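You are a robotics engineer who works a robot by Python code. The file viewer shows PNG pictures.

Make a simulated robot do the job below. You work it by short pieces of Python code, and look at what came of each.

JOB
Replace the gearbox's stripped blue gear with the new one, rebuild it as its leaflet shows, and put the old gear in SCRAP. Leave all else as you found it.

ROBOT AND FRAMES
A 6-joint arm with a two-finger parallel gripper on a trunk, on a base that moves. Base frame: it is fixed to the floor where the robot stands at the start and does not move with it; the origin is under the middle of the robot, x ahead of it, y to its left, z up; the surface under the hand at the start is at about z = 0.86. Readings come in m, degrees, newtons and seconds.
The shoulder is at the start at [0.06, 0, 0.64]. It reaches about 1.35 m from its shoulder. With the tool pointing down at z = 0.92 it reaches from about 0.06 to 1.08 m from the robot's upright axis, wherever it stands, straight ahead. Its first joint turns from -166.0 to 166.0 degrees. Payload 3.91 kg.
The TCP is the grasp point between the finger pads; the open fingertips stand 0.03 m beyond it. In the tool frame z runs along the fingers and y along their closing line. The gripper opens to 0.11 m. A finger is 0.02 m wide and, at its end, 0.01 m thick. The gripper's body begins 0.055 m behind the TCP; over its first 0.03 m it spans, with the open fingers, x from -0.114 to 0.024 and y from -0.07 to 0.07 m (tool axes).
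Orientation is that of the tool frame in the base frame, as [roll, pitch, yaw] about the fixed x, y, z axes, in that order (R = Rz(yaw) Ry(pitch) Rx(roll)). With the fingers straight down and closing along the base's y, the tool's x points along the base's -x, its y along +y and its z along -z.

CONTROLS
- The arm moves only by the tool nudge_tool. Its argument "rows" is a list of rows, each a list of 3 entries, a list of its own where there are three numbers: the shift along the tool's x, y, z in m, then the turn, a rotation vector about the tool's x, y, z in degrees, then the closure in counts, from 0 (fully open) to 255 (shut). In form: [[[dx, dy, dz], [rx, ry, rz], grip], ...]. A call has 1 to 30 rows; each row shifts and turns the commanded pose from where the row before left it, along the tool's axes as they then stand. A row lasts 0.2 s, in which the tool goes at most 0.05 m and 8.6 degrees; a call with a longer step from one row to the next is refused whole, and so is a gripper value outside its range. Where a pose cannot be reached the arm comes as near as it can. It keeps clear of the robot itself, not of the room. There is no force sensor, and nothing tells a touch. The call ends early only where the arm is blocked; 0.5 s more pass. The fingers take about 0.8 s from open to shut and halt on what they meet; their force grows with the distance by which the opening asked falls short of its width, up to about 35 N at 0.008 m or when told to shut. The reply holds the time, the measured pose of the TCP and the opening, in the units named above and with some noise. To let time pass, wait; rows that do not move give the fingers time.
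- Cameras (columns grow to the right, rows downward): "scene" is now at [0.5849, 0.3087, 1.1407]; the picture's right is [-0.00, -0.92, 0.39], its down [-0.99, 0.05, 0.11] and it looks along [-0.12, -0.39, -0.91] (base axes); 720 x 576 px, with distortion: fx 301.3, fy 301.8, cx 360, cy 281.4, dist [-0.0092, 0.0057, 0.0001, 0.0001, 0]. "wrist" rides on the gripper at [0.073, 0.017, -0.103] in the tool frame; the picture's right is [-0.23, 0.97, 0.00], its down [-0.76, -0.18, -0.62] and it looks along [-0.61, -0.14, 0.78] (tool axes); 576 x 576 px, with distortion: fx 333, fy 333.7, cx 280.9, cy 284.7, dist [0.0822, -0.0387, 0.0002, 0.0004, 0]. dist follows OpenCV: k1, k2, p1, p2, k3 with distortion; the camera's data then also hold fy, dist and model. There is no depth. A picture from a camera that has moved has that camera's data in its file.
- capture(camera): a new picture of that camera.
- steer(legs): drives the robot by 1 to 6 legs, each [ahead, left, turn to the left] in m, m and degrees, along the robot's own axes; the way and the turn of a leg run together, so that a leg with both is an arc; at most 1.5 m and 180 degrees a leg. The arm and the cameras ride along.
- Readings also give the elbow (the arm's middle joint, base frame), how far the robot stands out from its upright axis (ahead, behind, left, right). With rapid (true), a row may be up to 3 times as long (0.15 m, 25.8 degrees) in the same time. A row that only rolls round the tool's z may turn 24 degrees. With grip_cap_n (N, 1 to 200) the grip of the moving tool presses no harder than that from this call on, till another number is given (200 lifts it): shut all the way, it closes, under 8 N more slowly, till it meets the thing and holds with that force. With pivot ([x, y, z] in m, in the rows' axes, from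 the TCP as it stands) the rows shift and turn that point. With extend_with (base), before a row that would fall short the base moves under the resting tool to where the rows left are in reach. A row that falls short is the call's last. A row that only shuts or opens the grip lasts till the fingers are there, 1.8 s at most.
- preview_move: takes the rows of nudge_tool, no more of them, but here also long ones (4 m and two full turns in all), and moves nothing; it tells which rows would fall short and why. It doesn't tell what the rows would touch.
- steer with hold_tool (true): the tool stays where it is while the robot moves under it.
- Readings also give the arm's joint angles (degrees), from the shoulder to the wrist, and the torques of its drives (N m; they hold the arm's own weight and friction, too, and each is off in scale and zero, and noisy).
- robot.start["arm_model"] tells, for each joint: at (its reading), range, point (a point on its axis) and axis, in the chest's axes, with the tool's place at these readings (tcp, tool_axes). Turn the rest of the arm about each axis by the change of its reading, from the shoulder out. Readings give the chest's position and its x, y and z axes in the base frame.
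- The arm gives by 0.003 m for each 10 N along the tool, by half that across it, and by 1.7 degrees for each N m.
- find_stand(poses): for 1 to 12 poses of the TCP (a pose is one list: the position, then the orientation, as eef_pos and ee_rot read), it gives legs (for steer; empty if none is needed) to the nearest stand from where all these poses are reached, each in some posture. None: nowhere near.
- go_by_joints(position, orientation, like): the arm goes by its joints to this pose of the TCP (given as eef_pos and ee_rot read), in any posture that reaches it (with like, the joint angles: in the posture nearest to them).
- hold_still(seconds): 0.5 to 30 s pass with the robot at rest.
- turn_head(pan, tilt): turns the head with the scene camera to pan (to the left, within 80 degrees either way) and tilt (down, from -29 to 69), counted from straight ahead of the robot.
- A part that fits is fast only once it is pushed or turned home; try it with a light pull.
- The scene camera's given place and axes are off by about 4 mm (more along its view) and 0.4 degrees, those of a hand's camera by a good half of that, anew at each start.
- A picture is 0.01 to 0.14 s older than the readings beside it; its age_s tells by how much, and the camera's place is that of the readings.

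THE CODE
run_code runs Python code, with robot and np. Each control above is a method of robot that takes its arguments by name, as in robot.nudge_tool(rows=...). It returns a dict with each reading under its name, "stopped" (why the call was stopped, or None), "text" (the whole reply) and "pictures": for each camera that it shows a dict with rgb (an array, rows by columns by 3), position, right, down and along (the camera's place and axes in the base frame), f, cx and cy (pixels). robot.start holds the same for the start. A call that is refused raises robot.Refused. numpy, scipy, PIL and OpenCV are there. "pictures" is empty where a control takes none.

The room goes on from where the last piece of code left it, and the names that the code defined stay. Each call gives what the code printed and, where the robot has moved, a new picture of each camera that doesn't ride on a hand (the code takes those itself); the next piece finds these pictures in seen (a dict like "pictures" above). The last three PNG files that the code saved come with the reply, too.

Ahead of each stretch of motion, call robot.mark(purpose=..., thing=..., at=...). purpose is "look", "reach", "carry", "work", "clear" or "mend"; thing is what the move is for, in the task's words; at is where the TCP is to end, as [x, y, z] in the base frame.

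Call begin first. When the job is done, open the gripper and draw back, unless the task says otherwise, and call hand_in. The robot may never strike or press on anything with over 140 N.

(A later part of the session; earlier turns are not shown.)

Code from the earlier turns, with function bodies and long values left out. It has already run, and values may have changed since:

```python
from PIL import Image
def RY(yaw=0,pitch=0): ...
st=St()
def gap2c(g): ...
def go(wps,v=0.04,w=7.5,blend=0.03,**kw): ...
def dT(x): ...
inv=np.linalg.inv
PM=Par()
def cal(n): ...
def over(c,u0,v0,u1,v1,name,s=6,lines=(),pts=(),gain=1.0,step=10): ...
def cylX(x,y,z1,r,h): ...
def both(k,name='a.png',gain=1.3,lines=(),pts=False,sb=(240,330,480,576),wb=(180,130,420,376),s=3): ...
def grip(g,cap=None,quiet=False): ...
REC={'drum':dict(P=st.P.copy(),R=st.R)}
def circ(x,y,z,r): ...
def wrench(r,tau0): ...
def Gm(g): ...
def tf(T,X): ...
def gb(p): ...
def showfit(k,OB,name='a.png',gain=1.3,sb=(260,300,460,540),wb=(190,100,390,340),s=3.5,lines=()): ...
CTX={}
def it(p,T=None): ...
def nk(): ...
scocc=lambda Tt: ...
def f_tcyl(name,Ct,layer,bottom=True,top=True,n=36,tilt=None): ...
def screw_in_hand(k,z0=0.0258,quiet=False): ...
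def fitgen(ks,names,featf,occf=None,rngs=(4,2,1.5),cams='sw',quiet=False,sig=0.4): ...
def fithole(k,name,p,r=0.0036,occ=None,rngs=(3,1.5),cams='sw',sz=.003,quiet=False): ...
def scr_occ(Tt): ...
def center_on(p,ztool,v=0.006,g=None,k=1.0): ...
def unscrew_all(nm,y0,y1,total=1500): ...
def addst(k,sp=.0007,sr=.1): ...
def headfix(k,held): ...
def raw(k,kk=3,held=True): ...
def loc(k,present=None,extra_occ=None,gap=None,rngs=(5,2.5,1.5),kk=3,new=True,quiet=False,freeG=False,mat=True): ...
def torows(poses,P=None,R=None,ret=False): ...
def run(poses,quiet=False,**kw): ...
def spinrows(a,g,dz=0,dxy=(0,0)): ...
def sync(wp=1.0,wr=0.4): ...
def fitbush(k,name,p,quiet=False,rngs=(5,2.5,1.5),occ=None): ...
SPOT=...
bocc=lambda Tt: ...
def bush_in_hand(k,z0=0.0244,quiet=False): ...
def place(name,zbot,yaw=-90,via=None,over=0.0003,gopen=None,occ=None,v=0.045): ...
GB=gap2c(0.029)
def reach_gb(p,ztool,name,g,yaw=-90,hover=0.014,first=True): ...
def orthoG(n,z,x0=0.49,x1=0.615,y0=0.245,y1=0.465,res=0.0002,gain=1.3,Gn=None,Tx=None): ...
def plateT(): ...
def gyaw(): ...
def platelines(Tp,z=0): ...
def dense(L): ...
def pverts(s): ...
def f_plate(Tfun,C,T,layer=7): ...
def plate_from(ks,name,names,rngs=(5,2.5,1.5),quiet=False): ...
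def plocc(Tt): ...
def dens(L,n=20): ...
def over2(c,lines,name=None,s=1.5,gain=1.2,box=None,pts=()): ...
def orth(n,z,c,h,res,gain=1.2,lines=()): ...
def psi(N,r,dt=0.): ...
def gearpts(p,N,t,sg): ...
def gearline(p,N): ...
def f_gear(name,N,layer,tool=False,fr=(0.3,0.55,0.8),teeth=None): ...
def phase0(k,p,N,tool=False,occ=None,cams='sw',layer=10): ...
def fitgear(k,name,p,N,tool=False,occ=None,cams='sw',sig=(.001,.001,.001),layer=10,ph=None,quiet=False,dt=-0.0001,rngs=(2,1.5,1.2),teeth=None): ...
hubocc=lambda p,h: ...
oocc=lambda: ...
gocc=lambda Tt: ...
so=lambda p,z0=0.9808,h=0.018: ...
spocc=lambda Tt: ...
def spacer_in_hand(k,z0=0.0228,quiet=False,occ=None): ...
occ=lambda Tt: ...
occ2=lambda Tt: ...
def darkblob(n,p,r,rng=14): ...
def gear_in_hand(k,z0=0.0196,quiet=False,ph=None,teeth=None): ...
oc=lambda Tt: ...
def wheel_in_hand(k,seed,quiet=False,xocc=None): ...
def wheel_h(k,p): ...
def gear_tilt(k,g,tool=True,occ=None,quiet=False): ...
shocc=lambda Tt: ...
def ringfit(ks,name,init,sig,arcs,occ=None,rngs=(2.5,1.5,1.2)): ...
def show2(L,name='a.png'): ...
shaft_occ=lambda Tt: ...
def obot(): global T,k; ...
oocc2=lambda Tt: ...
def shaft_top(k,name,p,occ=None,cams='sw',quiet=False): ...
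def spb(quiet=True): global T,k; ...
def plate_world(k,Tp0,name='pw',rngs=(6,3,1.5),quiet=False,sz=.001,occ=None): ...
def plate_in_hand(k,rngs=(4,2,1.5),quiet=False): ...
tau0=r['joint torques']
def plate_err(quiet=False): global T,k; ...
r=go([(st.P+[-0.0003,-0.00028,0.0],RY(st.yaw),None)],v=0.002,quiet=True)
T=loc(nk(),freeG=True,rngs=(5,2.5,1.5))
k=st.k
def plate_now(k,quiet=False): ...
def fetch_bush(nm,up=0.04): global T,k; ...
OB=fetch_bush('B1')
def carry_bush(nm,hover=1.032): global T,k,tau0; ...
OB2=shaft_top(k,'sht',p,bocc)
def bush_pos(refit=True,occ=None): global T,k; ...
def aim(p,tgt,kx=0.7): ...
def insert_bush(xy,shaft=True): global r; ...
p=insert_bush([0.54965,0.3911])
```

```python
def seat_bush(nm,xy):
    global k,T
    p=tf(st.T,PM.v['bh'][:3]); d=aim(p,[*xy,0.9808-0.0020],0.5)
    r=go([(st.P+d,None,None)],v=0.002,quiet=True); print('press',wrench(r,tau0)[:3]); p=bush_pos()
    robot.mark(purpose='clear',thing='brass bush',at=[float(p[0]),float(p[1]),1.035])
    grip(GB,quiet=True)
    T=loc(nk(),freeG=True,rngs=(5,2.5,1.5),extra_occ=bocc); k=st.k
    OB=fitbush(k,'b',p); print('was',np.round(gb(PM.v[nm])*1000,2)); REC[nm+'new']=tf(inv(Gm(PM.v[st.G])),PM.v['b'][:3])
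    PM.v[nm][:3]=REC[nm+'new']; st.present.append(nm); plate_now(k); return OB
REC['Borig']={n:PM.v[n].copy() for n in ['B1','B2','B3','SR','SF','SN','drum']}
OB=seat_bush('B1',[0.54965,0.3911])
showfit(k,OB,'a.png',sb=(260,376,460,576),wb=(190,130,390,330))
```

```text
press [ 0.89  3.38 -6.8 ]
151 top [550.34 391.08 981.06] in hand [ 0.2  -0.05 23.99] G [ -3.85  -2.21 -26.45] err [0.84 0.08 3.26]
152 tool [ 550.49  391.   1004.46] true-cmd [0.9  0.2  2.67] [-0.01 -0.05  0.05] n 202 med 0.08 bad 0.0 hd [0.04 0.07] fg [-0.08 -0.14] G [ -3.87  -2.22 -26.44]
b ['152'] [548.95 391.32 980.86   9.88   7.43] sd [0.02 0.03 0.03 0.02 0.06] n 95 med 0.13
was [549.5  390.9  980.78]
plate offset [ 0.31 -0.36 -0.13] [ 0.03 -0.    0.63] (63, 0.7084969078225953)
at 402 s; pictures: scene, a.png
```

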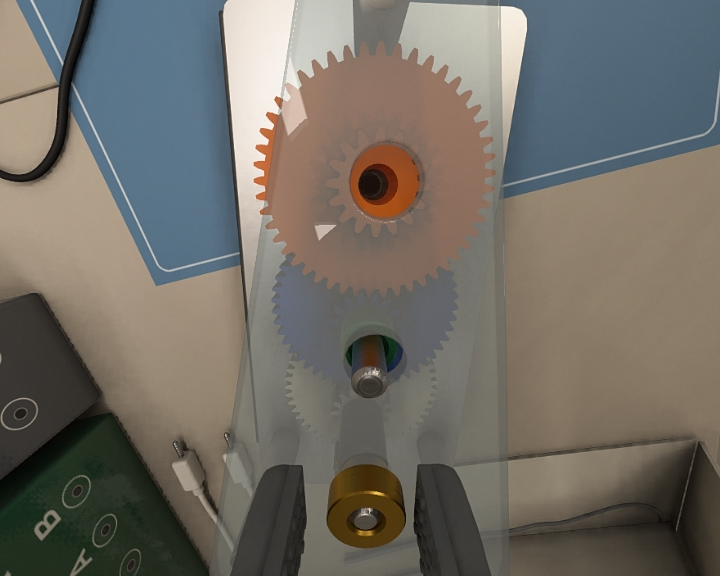

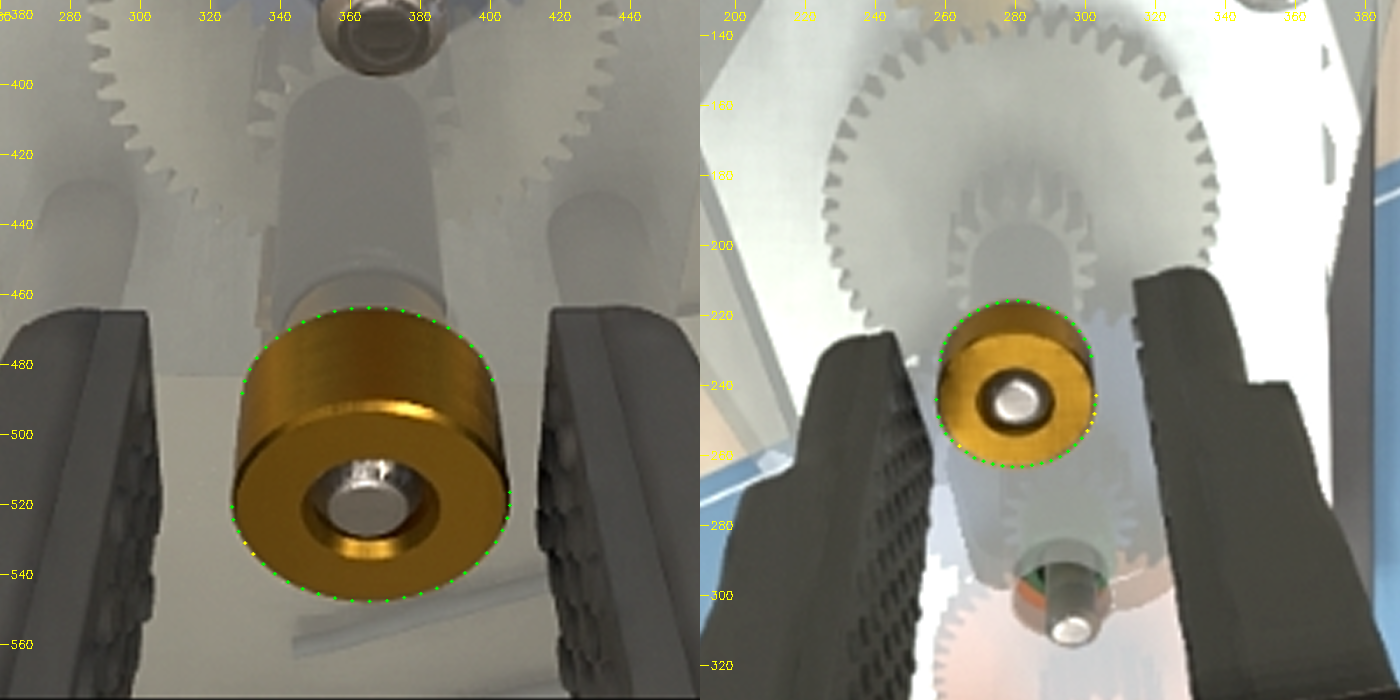

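```python
print(wrench(st.last,tau0))
def plate_now(k,quiet=False,init=None,rngs=(3,1.5)):
    Ts=plateT()@dT(PM.v['pl0']); x0=np.array(PM.v['pw'] if init is None else init,float); x0[2:5]=0; PM.add('pw',x0,[.002,.002,.0002,.001,.001,.03])
    occ=lambda Tt:[(tf(Gm(PM.v[st.G]),cylX(*PM.v[n])),10) for n in st.present]+(CTX[k]['occ'](Tt) if CTX[k]['occ'] else [])
    OB=fitgen([k],['pw'],lambda C,Tt,c: f_plate(lambda v,T: Ts@dT(v['pw']),C,Tt),occ,rngs=rngs,quiet=True); st.Tp=Ts@dT(PM.v['pw'])
    if not quiet: print('plate offset',np.round(PM.v['pw'][:3]*1000,2),np.round(np.degrees(PM.v['pw'][3:]),2),st.fit)
    return OB
OB=plate_now(k,init=[-0.0013,0,0,0,0,-0.012],rngs=(5,3,1.5))
V=pverts(PM.v['pshape']); L=[dens(tf(st.Tp,np.c_[np.r_[V,V[:1]],np.zeros(11)]))]
over2(cal(k+'s'),L,'a.png',s=1.6,box=(180,0,560,576)); over2(cal(k+'w'),L,'b.png',s=2,box=(60,0,460,380),gain=0.9);
```

```text
[-1.06  1.7  -6.28 -0.34 -0.32 -0.  ]
plate offset [-1.17 -0.04 -0.07] [-0.12 -0.01 -0.36] (119, 0.15390797095274333)
at 402 s; pictures: a.png, b.png
```

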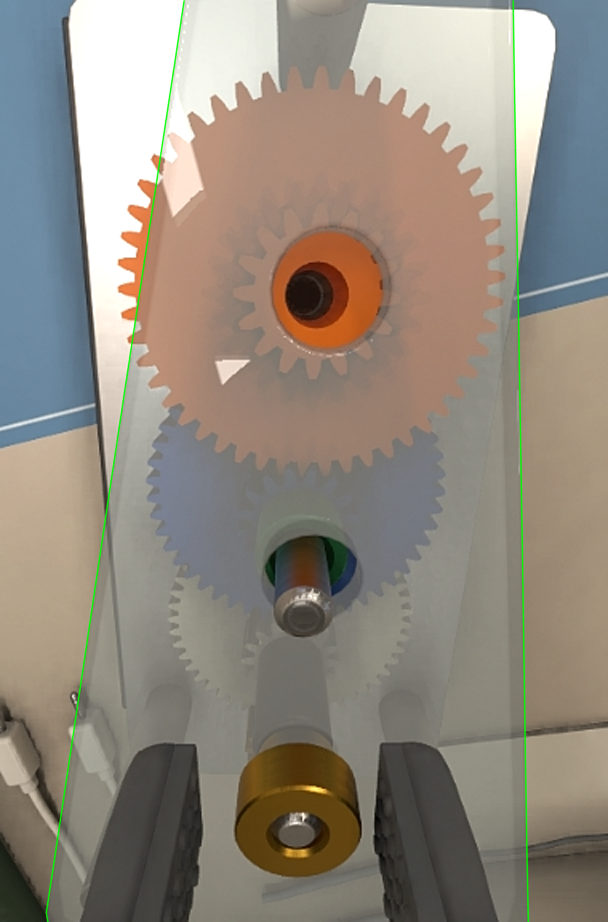

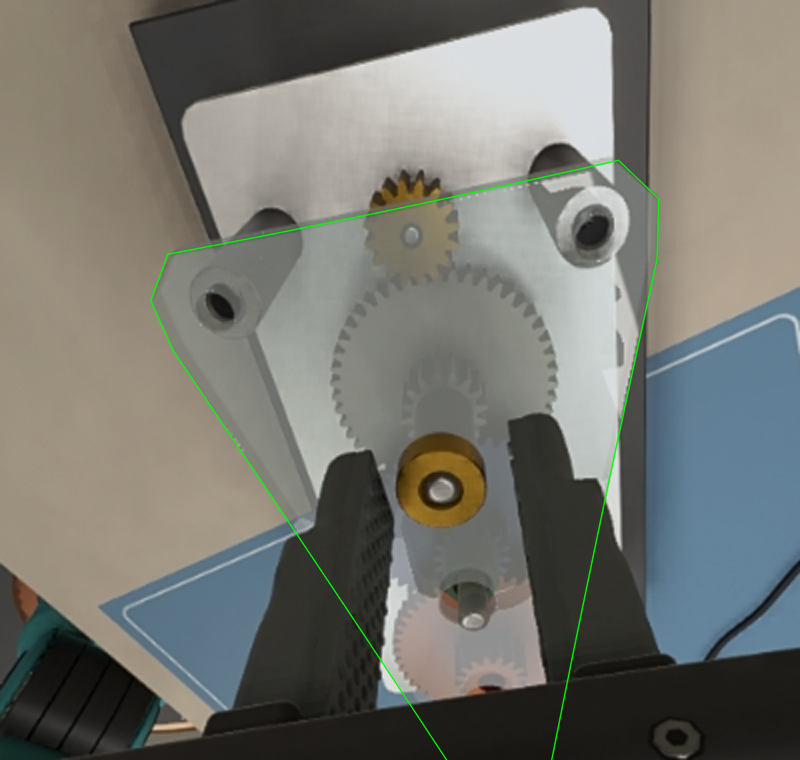

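```python
robot.mark(purpose='mend',thing='clear plate',at=[float(st.T[0,3]+0.0012),float(st.T[1,3]),float(st.T[2,3])])
st.yaw+=0.4
r=go([(st.P+[0.0016,0,0],RY(st.yaw),None)],v=0.0008,quiet=True); print(wrench(r,tau0))
T=loc(nk(),freeG=True,rngs=(5,2.5,1.5),extra_occ=bocc); k=st.k
OB=fitbush(k,'b',gb(PM.v['B1'])+[0.0008,0,0])
OB=plate_now(k,init=[-0.0003,0,0,0,0,-0.003],rngs=(5,3,1.5))
L=[dens(tf(st.Tp,np.c_[np.r_[V,V[:1]],np.zeros(11)]))]
over2(cal(k+'s'),L,'a.png',s=1.6,box=(180,0,560,576));
```

```text
[-0.28  1.65 -7.84 -0.44 -0.35  0.05]
153 tool [ 550.67  390.99 1004.43] true-cmd [-0.52  0.19  2.64] [-0.01 -0.01 -0.11] n 206 med 0.08 bad 0.0 hd [0.04 0.07] fg [-0.08 -0.14] G [ -3.77  -2.21 -26.31]
b ['153'] [549.13 391.33 980.82   9.88   7.43] sd [0.02 0.03 0.03 0.02 0.06] n 96 med 0.14
plate offset [-1.1  -0.03 -0.13] [-0.11 -0.01 -0.35] (122, 0.1940211270142835)
at 403 s; pictures: scene, a.png
```

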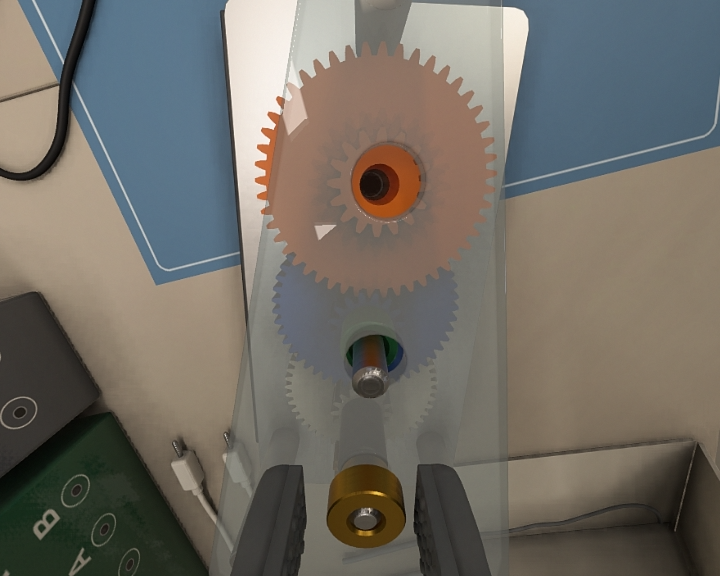

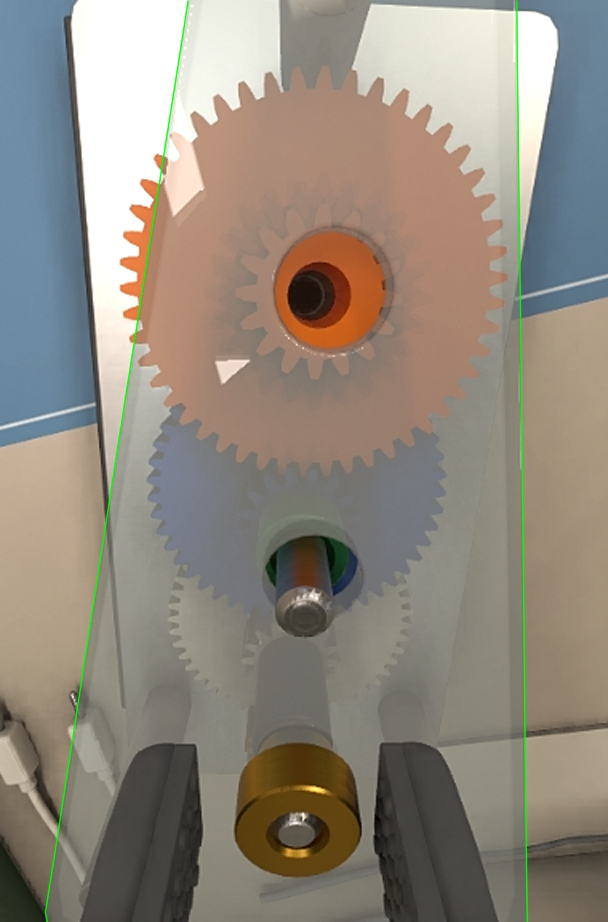

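```python
st.yaw+=0.1
r=go([(st.P+[0.0010,0,0.0012],RY(st.yaw),None)],v=0.0008,quiet=True); print(wrench(r,tau0))
T=loc(nk(),freeG=True,rngs=(5,2.5,1.5),extra_occ=bocc); k=st.k
OB=fitbush(k,'b',gb(PM.v['B1'])+[0.0008,0,0])
OB=plate_now(k,init=[-0.0003,0,0,0,0,-0.003],rngs=(5,3,1.5))
L=[dens(tf(st.Tp,np.c_[np.r_[V,V[:1]],np.zeros(11)]))]
over2(cal(k+'s'),L,'a.png',s=1.6,box=(180,0,560,576));
```

```text
[ 4.2   1.47 -4.8  -0.27  0.39  0.04]
154 tool [ 551.04  391.01 1004.51] true-cmd [-1.15  0.2   1.52] [-0.01 -0.09  0.01] n 210 med 0.09 bad 0.02 hd [0.05 0.07] fg [-0.1   0.04] G [ -3.96  -2.25 -26.85]
b ['154'] [549.43 391.34 980.91   9.89   7.43] sd [0.02 0.03 0.03 0.02 0.06] n 94 med 0.14
plate offset [-0.53  0.04 -0.01] [-0.09 -0.01 -0.3 ] (118, 0.15985762166695608)
at 403 s; pictures: scene, a.png
```

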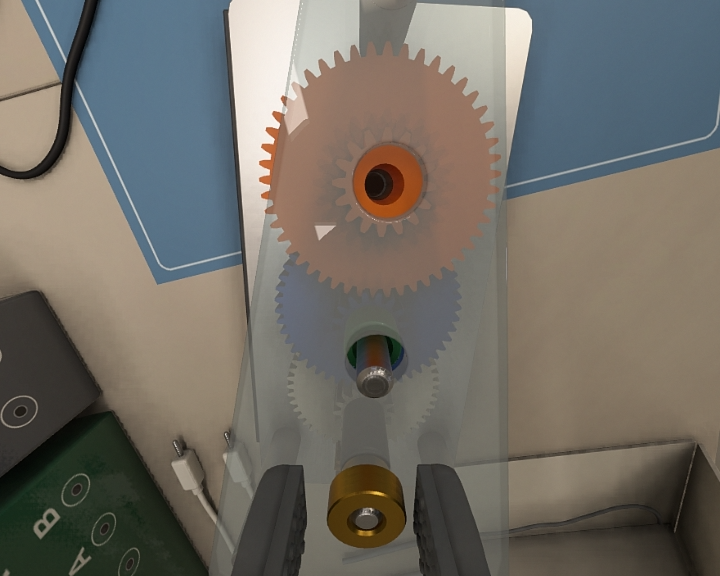

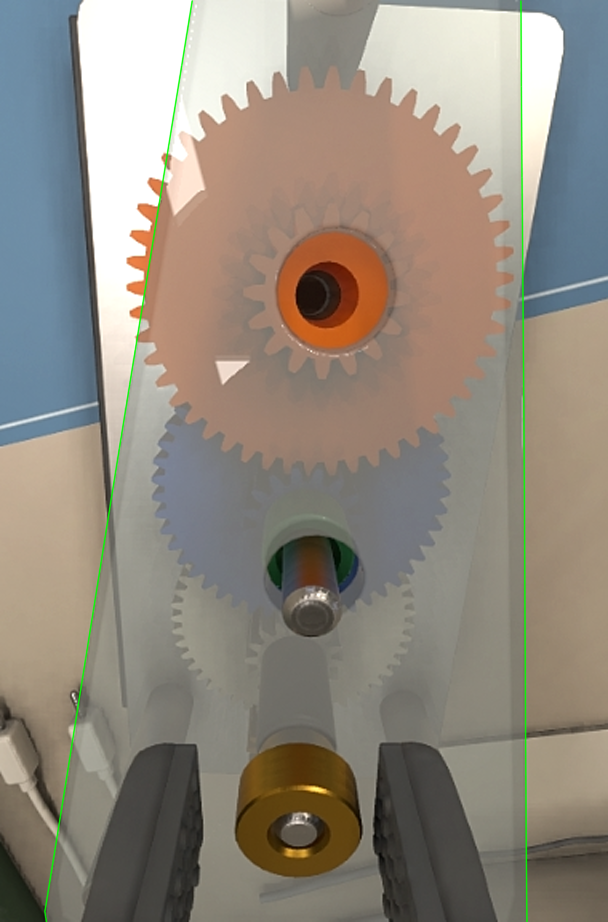

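```python
st.yaw+=0.25; q=st.P.copy()
r=go([(q+[-0.0002,0,0.0008],RY(st.yaw),None),(q+[-0.0004,0,0.003],None,None),(q+[-0.0004,0,0.018],None,None)],v=[0.0008,0.002,0.01],blend=0,quiet=True)
T=loc(nk(),freeG=True,rngs=(5,2.5,1.5),extra_occ=None); k=st.k
OB=fitbush(k,'b',gb(PM.v['B1'])+[0.0008,0,0]); PM.v['B1'][:3]=tf(inv(Gm(PM.v[st.G])),PM.v['b'][:3])
OB=plate_now(k,init=[0,0,0,0,0,-0.003],rngs=(5,3,1.5))
L=[dens(tf(st.Tp,np.c_[np.r_[V,V[:1]],np.zeros(11)]))]
over2(cal(k+'s'),L,'a.png',s=1.6,box=(180,0,560,576));
```

```text
155 tool [ 550.2   391.2  1021.18] true-cmd [-1.6   0.4   0.19] [-0.13 -0.36 -0.15] n 316 med 0.25 bad 0.01 hd [0.06 0.05] fg [-0.12  0.06] G [ -4.41  -2.06 -28.49]
b ['155'] [548.62 391.5  980.85   9.88   7.39] sd [0.02 0.03 0.04 0.02 0.07] n 96 med 0.1
plate offset [-0.9   0.09  0.03] [-0.11 -0.01 -0.35] (145, 0.23612090832737392)
at 405 s; pictures: scene, a.png
```

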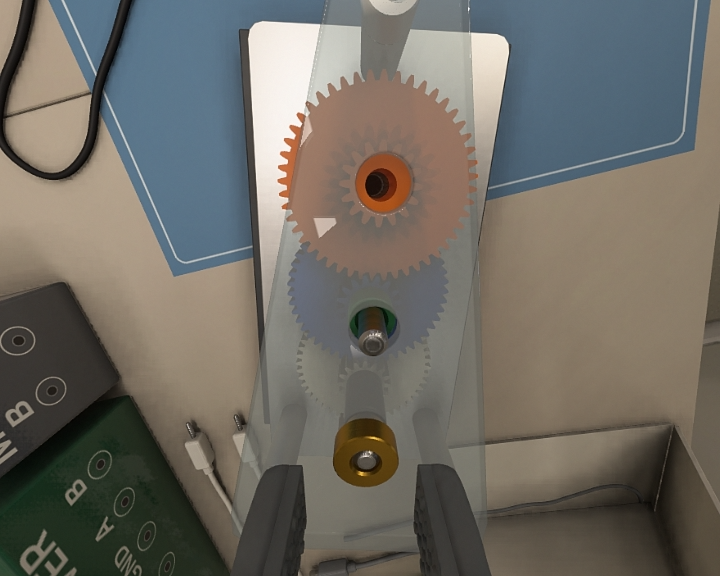

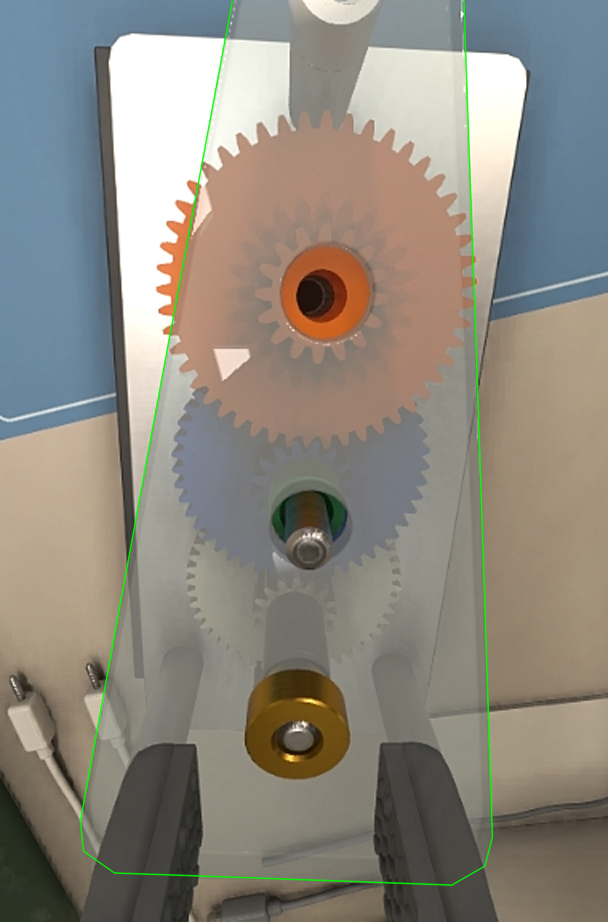

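```python
st.present=[]
st.bush=['B1']
def bush_occ(): return [(tf(Gm(PM.v[st.G]),cylX(*PM.v[n][:3],0.0105,0.009)),10) for n in st.bush]
PM.v[st.G][:]=[-0.00382,-0.00205,-0.0264]
for kk in ['152','153','154','155']:
    st.loose=bush_occ()
    T=loc(kk,new=False,freeG=True,rngs=(5,2.5,1.5),extra_occ=bocc if kk!='155' else None); k=kk
    OB=fitbush(k,'b',gb(PM.v['B1'])); OB=plate_now(k,init=[-0.0005,0,0,0,0,-0.005],rngs=(5,3,1.5))
both(k,'a.png',pts=True,sb=(100,0,720,576),wb=(0,0,576,400),s=1.3)
```

```text
152 tool [ 550.49  391.01 1004.46] true-cmd [0.9  0.2  2.67] [-0.01 -0.05  0.05] n 202 med 0.08 bad 0.0 hd [0.04 0.07] fg [-0.08 -0.14] G [ -3.87  -2.22 -26.44]
b ['152'] [548.96 391.33 980.85   9.88   7.43] sd [0.02 0.03 0.03 0.02 0.06] n 95 med 0.13
plate offset [-1.17 -0.04 -0.07] [-0.12 -0.01 -0.36] (119, 0.15918809940133516)
153 tool [ 550.62  390.98 1004.45] true-cmd [-0.57  0.18  2.67] [-0.01 -0.02 -0.11] n 204 med 0.09 bad 0.0 hd [0.05 0.07] fg [-0.09 -0.14] G [ -3.79  -2.22 -26.39]
b ['153'] [549.07 391.32 980.84   9.88   7.43] sd [0.02 0.03 0.03 0.02 0.06] n 96 med 0.14
plate offset [-1.13 -0.03 -0.11] [-0.11 -0.01 -0.34] (122, 0.19515174936724702)
154 tool [ 551.24  391.07 1004.44] true-cmd [-0.95  0.26  1.45] [-0.03 -0.04  0.01] n 208 med 0.07 bad 0.0 hd [0.04 0.07] fg [-0.08  0.05] G [ -3.88  -2.21 -26.5 ]
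b ['154'] [549.62 391.38 980.83   9.89   7.43] sd [0.02 0.03 0.03 0.02 0.06] n 94 med 0.13
plate offset [-0.43  0.06 -0.06] [-0.09 -0.01 -0.32] (118, 0.15439612268745234)
155 tool [ 551.59  391.08 1021.2 ] true-cmd [-0.21  0.28  0.21] [-0.07 -0.04 -0.15] n 236 med 0.11 bad 0.0 hd [0.04 0.06] fg [-0.06  0.06] G [ -3.89  -2.08 -25.9 ]
b ['155'] [549.81 391.45 980.91   9.88   7.39] sd [0.02 0.03 0.04 0.02 0.07] n 96 med 0.09
plate offset [-0.28  0.09  0.08] [-0.07 -0.01 -0.46] (145, 0.21096760643182635)
at 405 s; pictures: a.png
```

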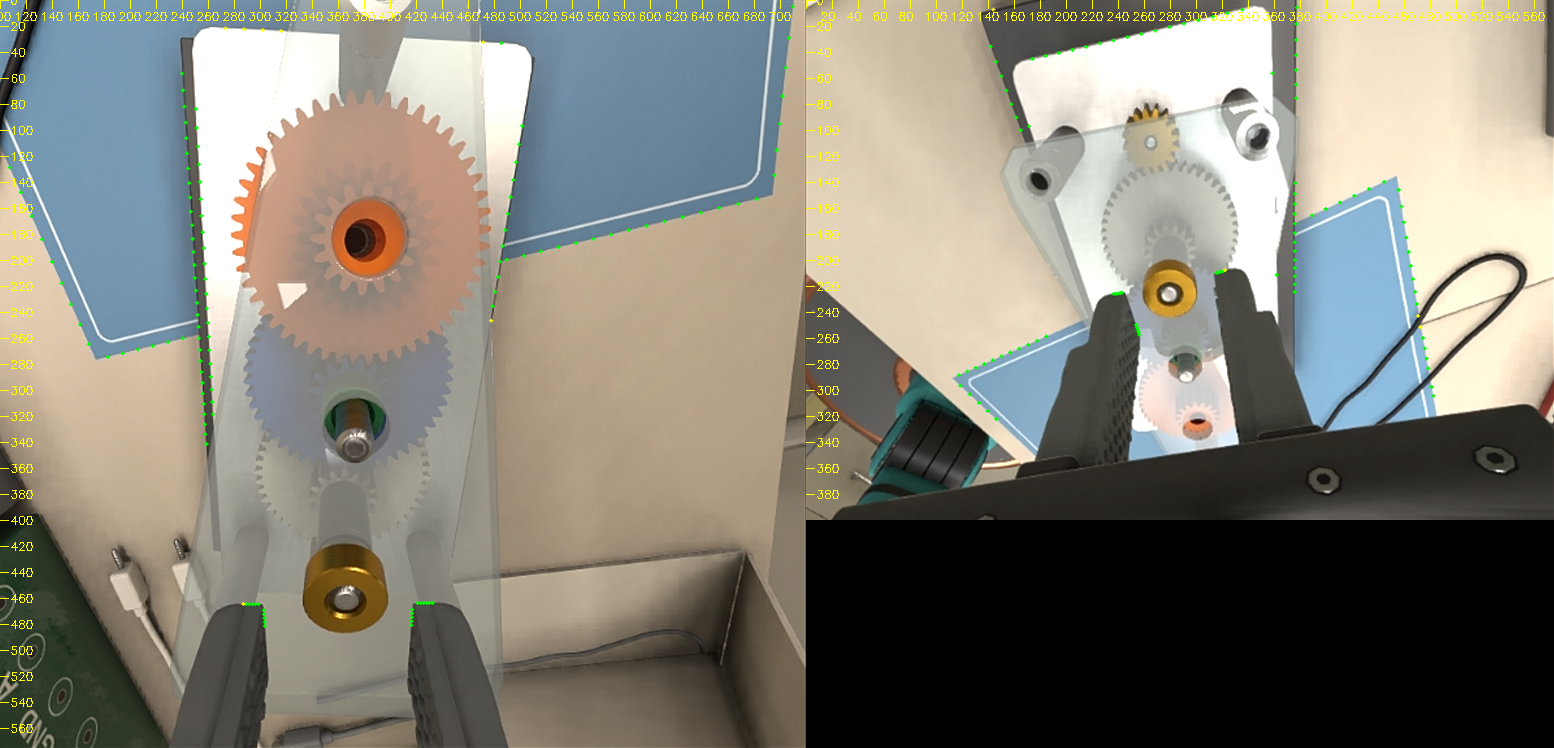

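```python
PM.v['B1'][:3]=tf(inv(Gm(PM.v[st.G])),PM.v['b'][:3]); PM.v['B1'][2]=0.9808; st.loose=bush_occ()
def fetch_bush(nm,zt=0.0258):
    global k,T
    q=st.P.copy(); x,y=SPOT[nm]; t=np.array([x,y,0.8723])
    robot.mark(purpose='reach',thing='brass bush',at=[float(x),float(y),0.898])
    wp=[([q[0],q[1],q[2]+0.012],None,None)] if q[2]<1.015 else []
    wp+=[([q[0],q[1],1.04],None,None),([x+0.01,0.19,1.025],RY(-90),GB),([x,y-0.0005,0.95],None,None),([x,y-0.0005,t[2]+zt+0.012],None,None)]
    r=go(wp,v=[0.015,0.03,0.045,0.04,0.02][-len(wp):],blend=[0,0.012,0.04,0.015][-len(wp)+1:],quiet=True); st.yaw=-90
    T=loc(nk(),rngs=(6,3,1.5),quiet=True); k=st.k
    fitbush(k,'b',t,rngs=(7,3,1.5)); print(it(PM.v['b']))
    assert np.linalg.norm(PM.v['b'][:3]-t)<0.003
    d=PM.v['b'][:3]-tf(T,[0,0,zt])
    go([(st.P+d*[.8,.8,.4],None,None),(st.P+d*[.8,.8,1],None,gap2c(0.027))],v=0.008,blend=0,quiet=True)
    T=loc(nk(),rngs=(6,3,1.5),quiet=True); k=st.k
    OB=bush_in_hand(k,z0=zt); return OB
OB=fetch_bush('B2')
showfit(k,OB,'a.png',sb=(260,376,460,576),wb=(190,130,390,330))
```

```text
b ['156'] [515.45  99.67 872.6    9.83   7.49] sd [0.02 0.03 0.04 0.02 0.07] n 91 med 0.11
[-1.1   0.98 37.45]
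bh ['157'] [ 0.15 -0.83 26.19  9.85  7.54] sd [0.03 0.02 0.04 0.02 0.06] n 92 med 0.14
at 409 s; pictures: scene, a.png
```

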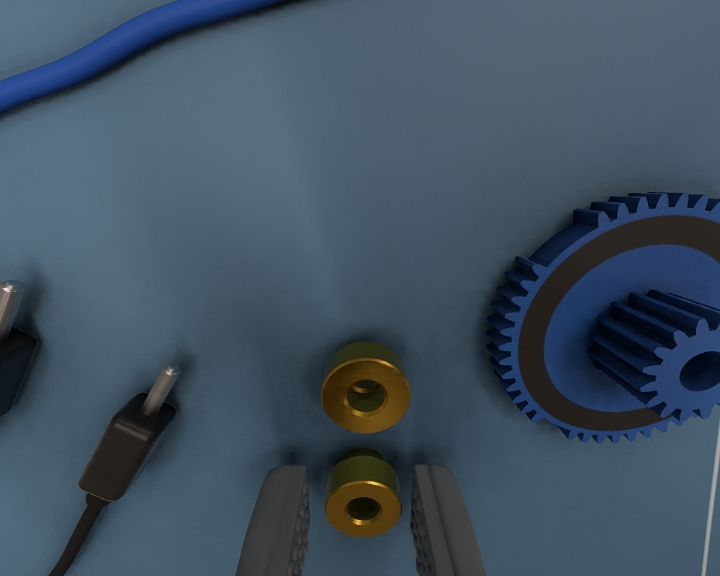

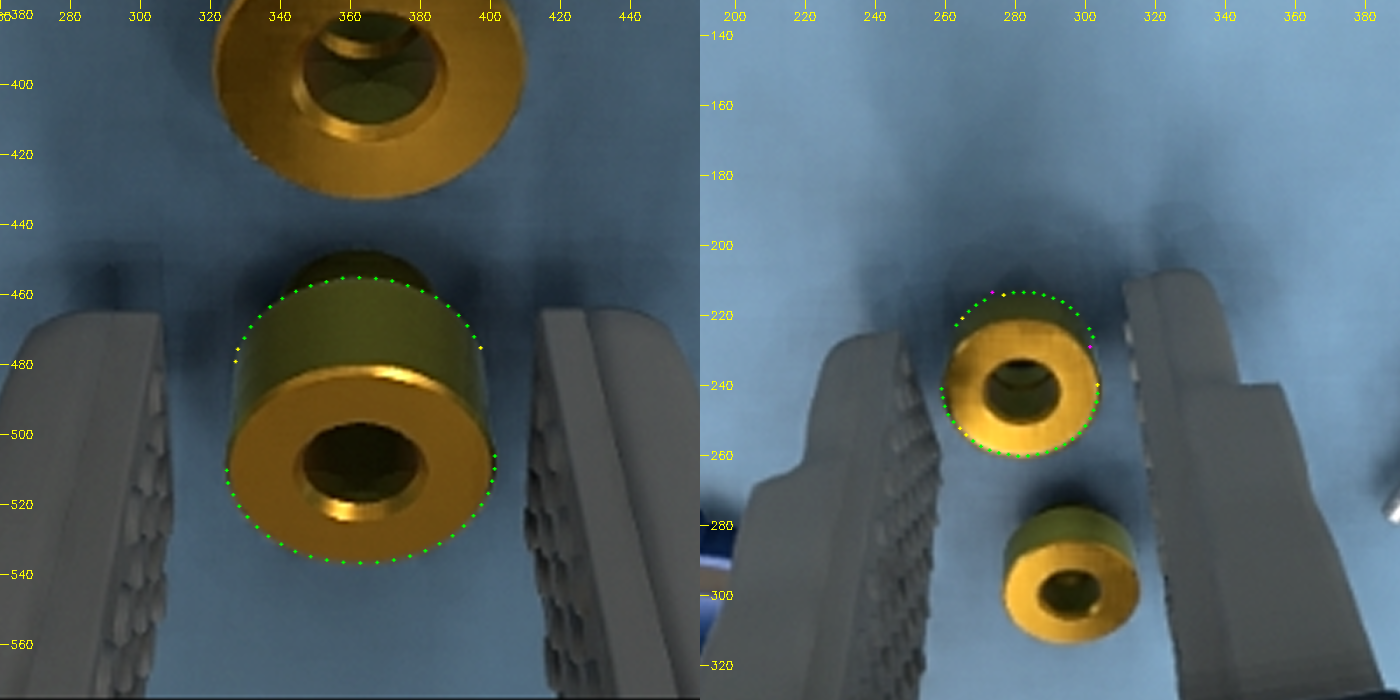

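```python
carry_bush('B2',hover=1.034)
p=gb(PM.v['B2']); OB2=shaft_top(k,'sht',[0.5485,0.3513],bocc); shaft_top('155','sht0',[0.5485,0.3513])
print('hole',np.round(tf(st.Tp,[0,0.0,0])*1000,2),'bush axis',np.round(tf(T,PM.v['bh'][:3]+[0,0,0.013])*1000,2))
showfit(k,OB2,'a.png',sb=(290,400,430,560),wb=(220,150,360,310),s=5)
```

```text
gap 0.0188
158 tool [ 548.14  351.73 1034.08] true-cmd [0.06 1.34 0.11] [ 0.19 -0.1   0.12] n 349 med 0.09 bad 0.0 hd [0.04 0.08] fg [-0.07 -0.03] G [ -3.78  -1.8  -25.99]
bh ['158'] [-4.000e-02 -2.000e-02  2.601e+01  9.860e+00  7.500e+00] sd [0.03 0.04 0.04 0.03 0.07] n 53 med 0.12
plate offset [-0.23  0.09  0.21] [ 0.01 -0.   -0.45] (134, 0.31083536279358714)
sht ['158'] [548.41 351.93 980.73] sd [0.05 0.28 0.29] n 19 med 0.34
sht0 ['155'] [548.3  351.82 980.73] sd [0.03 0.04 0.07] n 61 med 0.32
hole [547.93 351.29 972.87] bush axis [548.15 351.84 995.07]
at 414 s; pictures: scene, a.png
```

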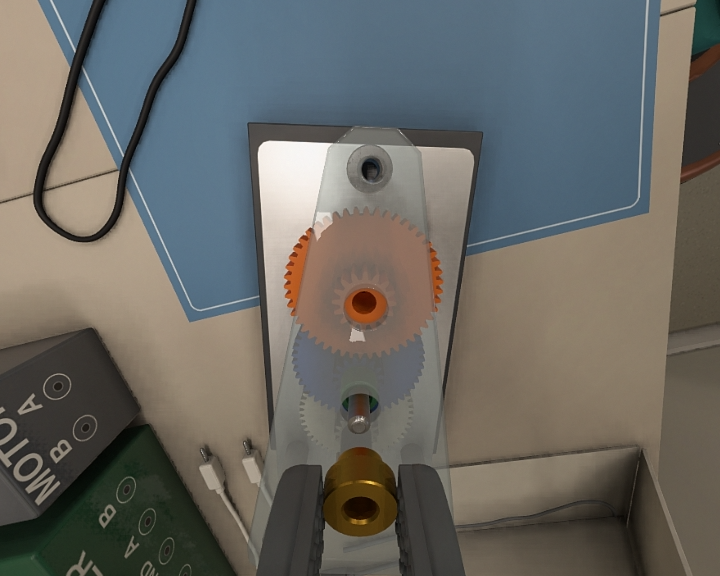

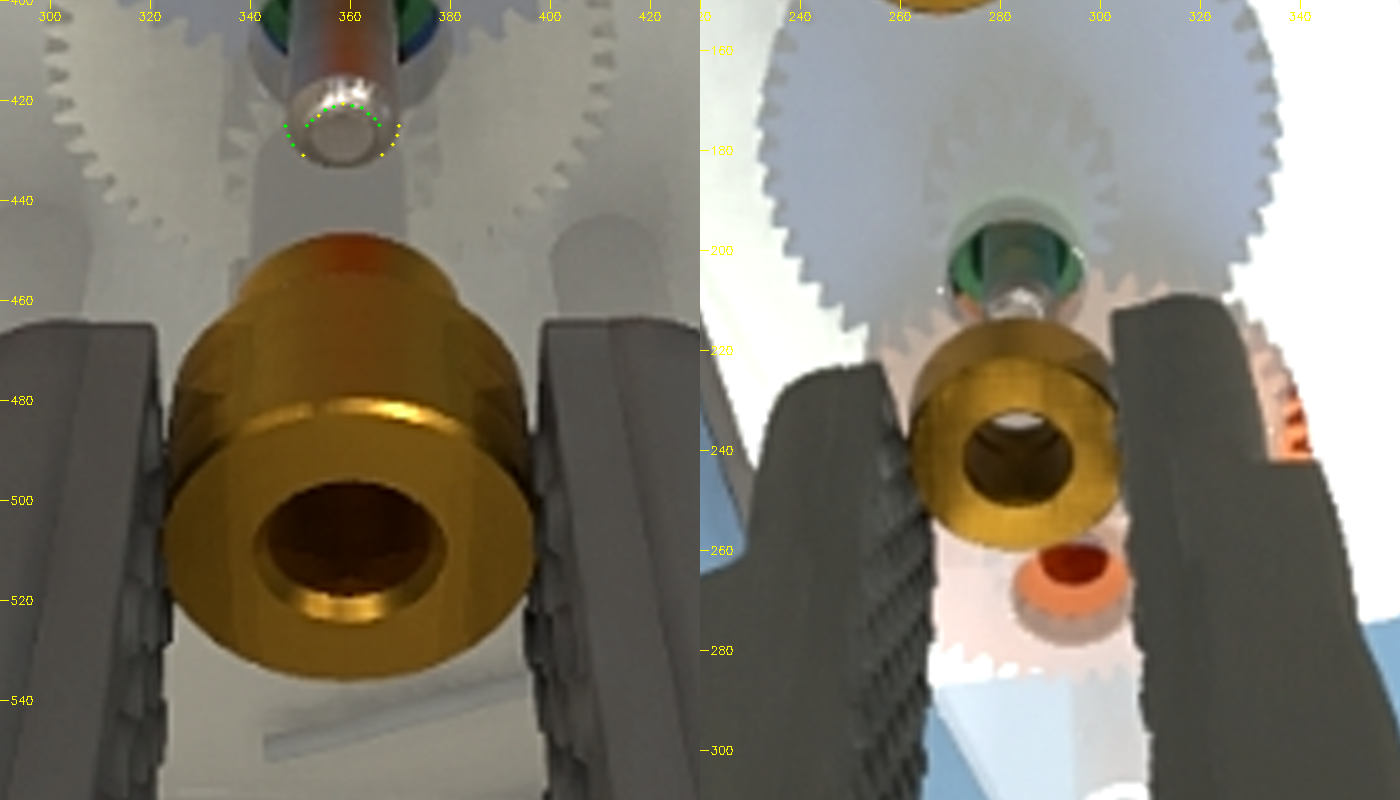

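```python
p=insert_bush([0.54825,0.35135]); plate_now(k)
showfit(k,st.OB,'a.png',sb=(260,376,460,576),wb=(190,130,390,330))
```

```text
[ 1.58 -0.38  0.26]
159 top [548.28 351.77 996.88] in hand [-1.0e-02  2.0e-02  2.6e+01] G [ -3.79  -1.78 -25.54] err [0.07 1.31 0.51]
[ 0.84 -0.43 -1.26]
160 top [548.19 351.55 986.58] in hand [-2.0e-02 -1.0e-02  2.6e+01] G [ -3.83  -1.81 -25.87] err [ 0.02  1.08 -0.39]
[ 0.85 -0.43  0.49]
161 top [548.23 351.42 981.  ] in hand [-0.   -0.03 26.01] G [ -3.85  -1.8  -25.76] err [-0.03  0.83 -0.16]
plate offset [-0.13  0.37  0.36] [-0.09 -0.   -0.43] (106, 0.26348309525618085)
at 417 s; pictures: scene, a.png
```

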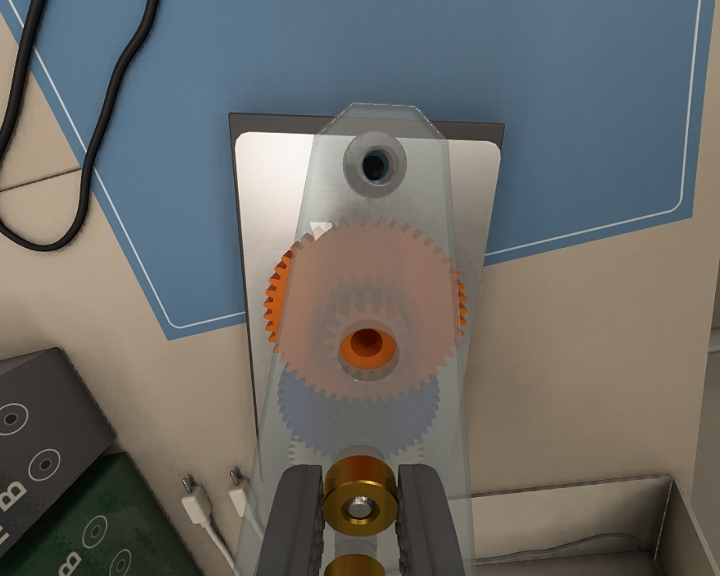

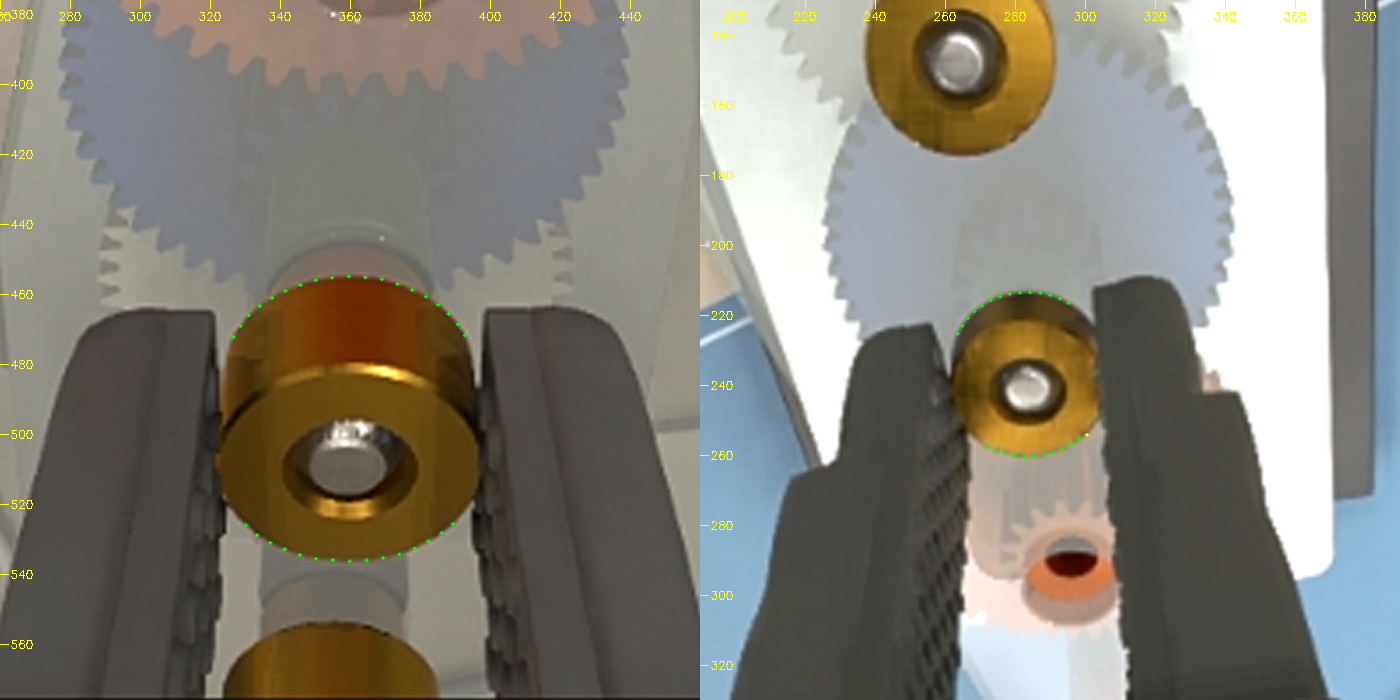

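```python
def seat_bush(nm,xy):
    global k,T
    p=tf(st.T,PM.v['bh'][:3]); d=aim(p,[*xy,0.9808-0.0018],0.5)
    r=go([(st.P+d,None,None)],v=0.002,quiet=True); print('press',wrench(r,tau0)[:3]); p=bush_pos()
    robot.mark(purpose='clear',thing='brass bush',at=[float(p[0]),float(p[1]),1.04])
    up=max(0,st.err[2]-0.0008)
    run([(st.P+[0,0,up],st.R,255),(st.P+[0,0,up],st.R,GB)],quiet=True)
    T=loc(nk(),freeG=True,rngs=(5,2.5,1.5),extra_occ=bocc); k=st.k
    OB=fitbush(k,'b',p); print('was',np.round(gb(REC['Borig'][nm])*1000,2))
    PM.v[nm][:3]=tf(inv(Gm(PM.v[st.G])),PM.v['b'][:3]); st.bush.append(nm); st.loose=bush_occ(); plate_now(k); return OB
OB=seat_bush('B2',[0.5485,0.3512])
showfit(k,OB,'a.png',sb=(260,376,460,576),wb=(190,130,390,330))
```

```text
press [ 1.83  0.39 -2.1 ]
162 top [548.22 351.43 980.98] in hand [-0.0e+00 -2.0e-02  2.6e+01] G [ -3.85  -1.8  -25.89] err [-0.35  0.83  1.81]
163 tool [ 548.19  351.27 1006.49] true-cmd [-0.37  0.76  0.32] [ 0.14 -0.08  0.11] n 256 med 0.11 bad 0.0 hd [0.03 0.08] fg [-0.04  0.16] G [ -3.85  -1.83 -26.12]
b ['163'] [548.2  351.41 980.94   9.89   7.42] sd [0.02 0.03 0.03 0.02 0.06] n 96 med 0.11
was [548.08 351.17 980.69]
plate offset [-0.18  0.34  0.35] [-0.06  0.   -0.43] (100, 0.3768284733250734)
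at 418 s; pictures: scene, a.png
```

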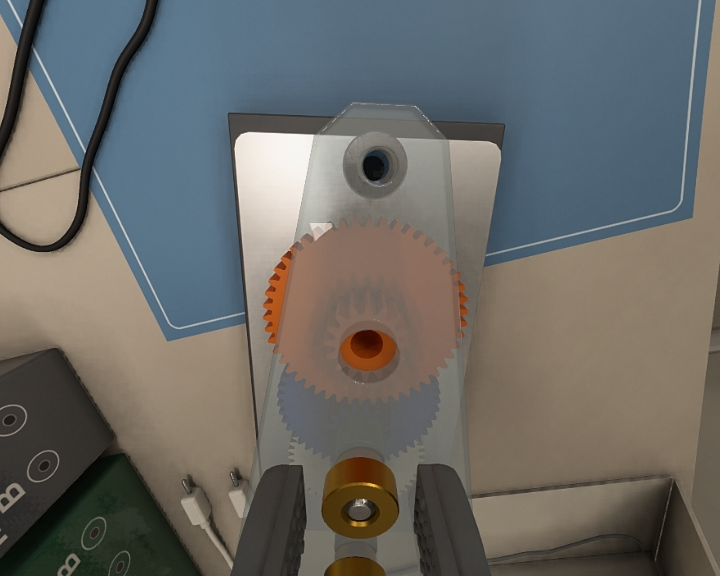

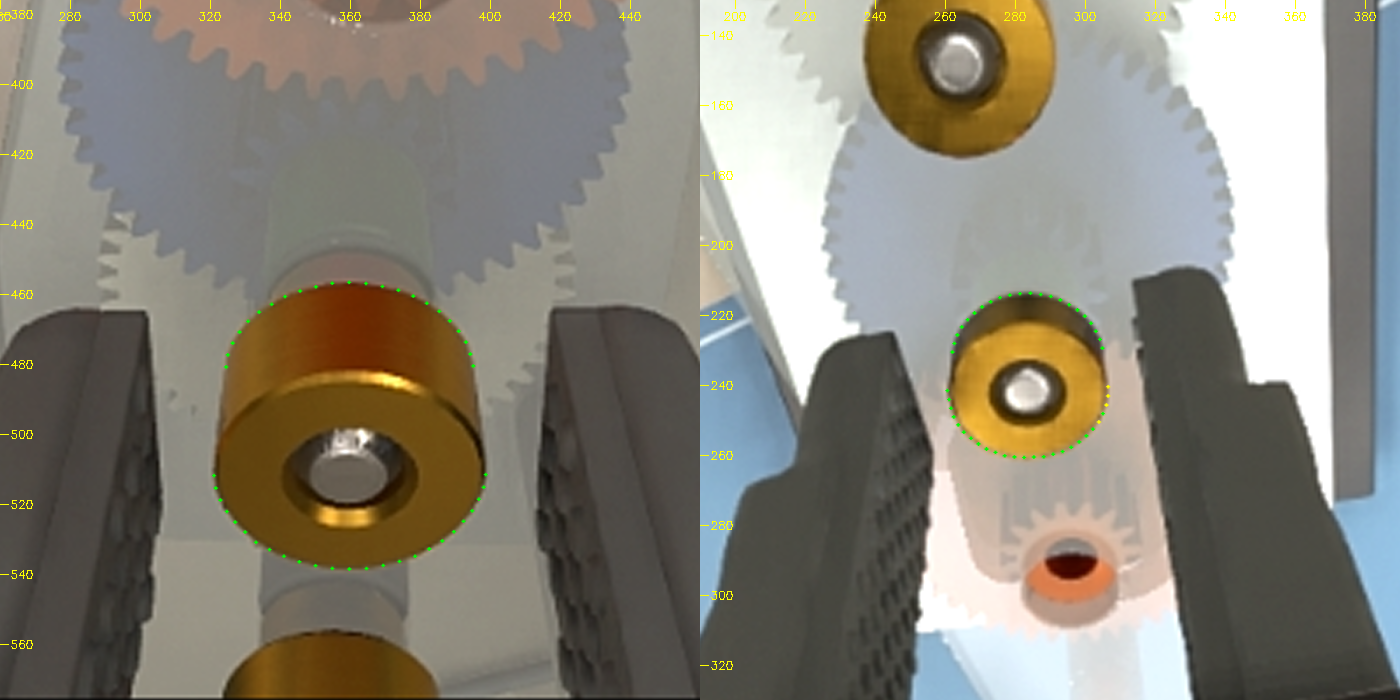

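```python
OB=fetch_bush('B3')
bh=PM.v['bh']; assert np.hypot(bh[0],bh[1])<0.0016 and 0.0248<bh[2]<0.0270
carry_bush('B3',hover=1.024)
print('hole',np.round(tf(st.Tp,[0,-0.04,0])*1000,2),'bush axis',np.round(tf(T,PM.v['bh'][:3]+[0,0,0.013])*1000,2))
both(k,'a.png',sb=(290,400,430,560),wb=(220,150,360,310),s=5,lines=[circ(*tf(st.Tp,[0,-0.04,0]),0.007)])
```

```text
b ['164'] [515.06  65.45 872.77   9.82   7.51] sd [0.02 0.03 0.04 0.02 0.07] n 93 med 0.1
[-0.15  0.28 38.38]
bh ['165'] [-0.5  -0.15 25.45  9.87  7.48] sd [0.03 0.02 0.04 0.02 0.06] n 90 med 0.14
gap 0.0188
166 tool [ 546.83  312.15 1024.87] true-cmd [-0.05  1.05  0.91] [0.   0.09 0.05] n 359 med 0.09 bad 0.01 hd [0.04 0.08] fg [-0.08 -0.01] G [ -3.83  -1.89 -25.84]
bh ['166'] [ 0.36  0.   25.22  9.87  7.47] sd [0.03 0.05 0.04 0.03 0.07] n 48 med 0.14
plate offset [-0.06 -0.01 -0.16] [ 0.01 -0.01 -0.53] (89, 0.2659876418919456)
hole [546.23 311.14 972.52] bush axis [546.75 312.53 986.65]
at 426 s; pictures: scene, a.png
```

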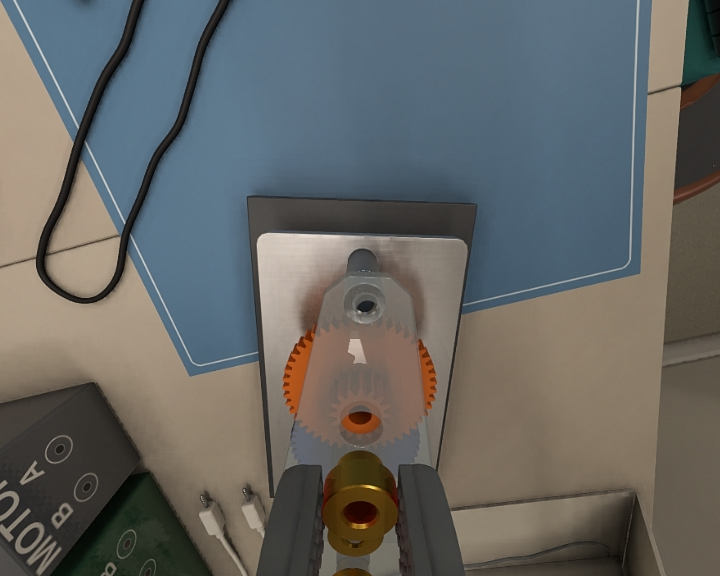

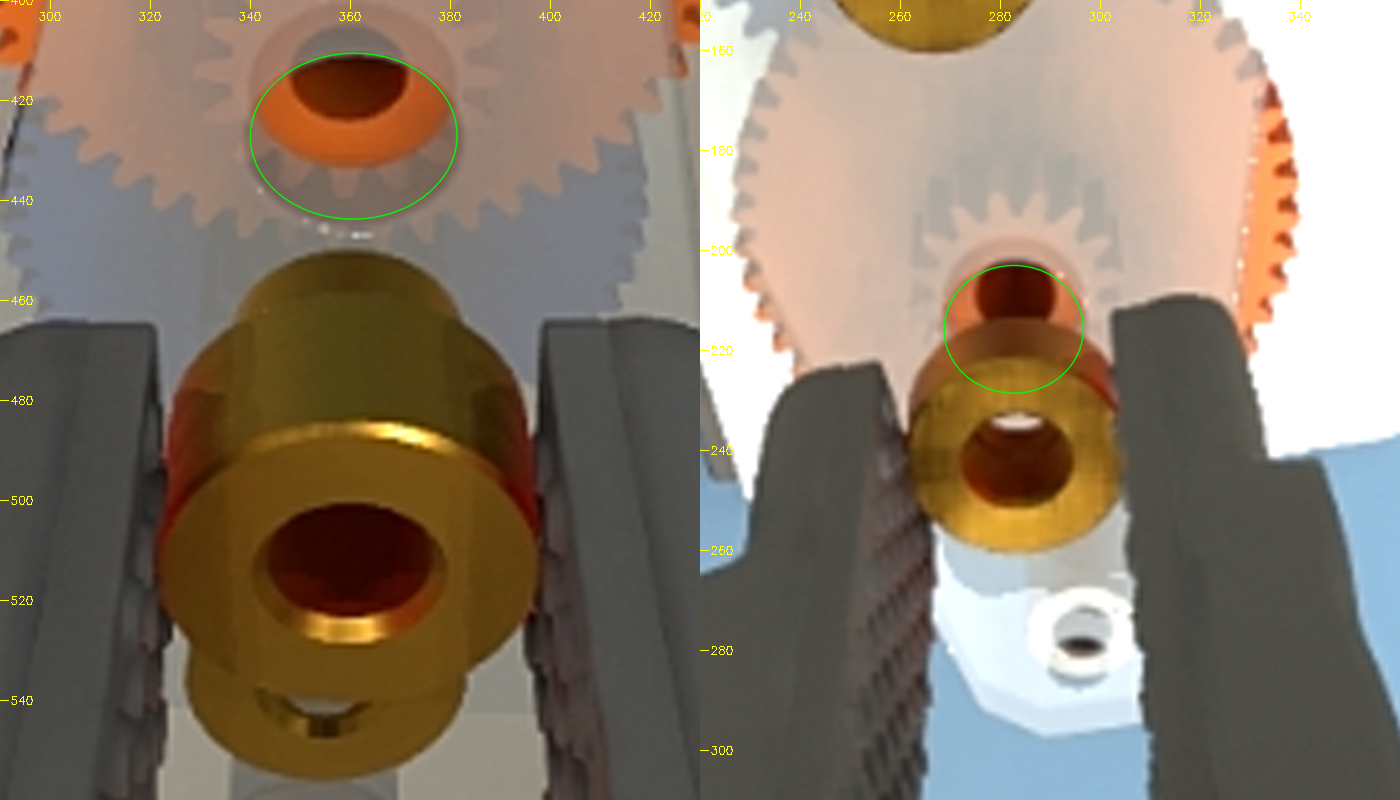

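```python
st.emean=np.array([0.0,0.0007,0.0005])
p=tf(st.T,PM.v['bh'][:3])
d=aim(p,[0.5464,0.31125,0.9875],0.5); r=go([(st.P+d*[1,1,.5],None,None),(st.P+d,None,None)],v=0.005,blend=0,quiet=True); print(wrench(r,tau0)[:3]); p=bush_pos()
d=aim(p,[0.5465,0.31125,0.9835],0.5); d2=d+[0.0006,0,-0.0018]
r=go([(st.P+d*[1,1,.3],None,None),(st.P+d,None,None),(st.P+d2,None,None)],v=0.002,blend=0,quiet=True); print(wrench(r,tau0)[:3]); p=bush_pos(); plate_now(k)
a=over(cal(k+'s'),320,280,410,370,None,8,gain=1.2); Image.fromarray(a).save('a.png')
```

```text
[0.54 0.03 0.44]
167 top [545.76 311.57 987.04] in hand [ 0.41  0.   25.23] G [ -3.89  -1.89 -26.24] err [-0.68  1.15  0.51]
[ 0.54 -0.45 -0.26]
168 top [546.8  310.44 982.03] in hand [ 0.37 -0.04 25.21] G [ -3.91  -1.97 -26.28] err [-0.6   0.15  0.78]
plate offset [ 0.13 -0.45  0.06] [ 0.04 -0.   -0.3 ] (77, 0.24152530049851484)
at 429 s; pictures: scene, a.png
```

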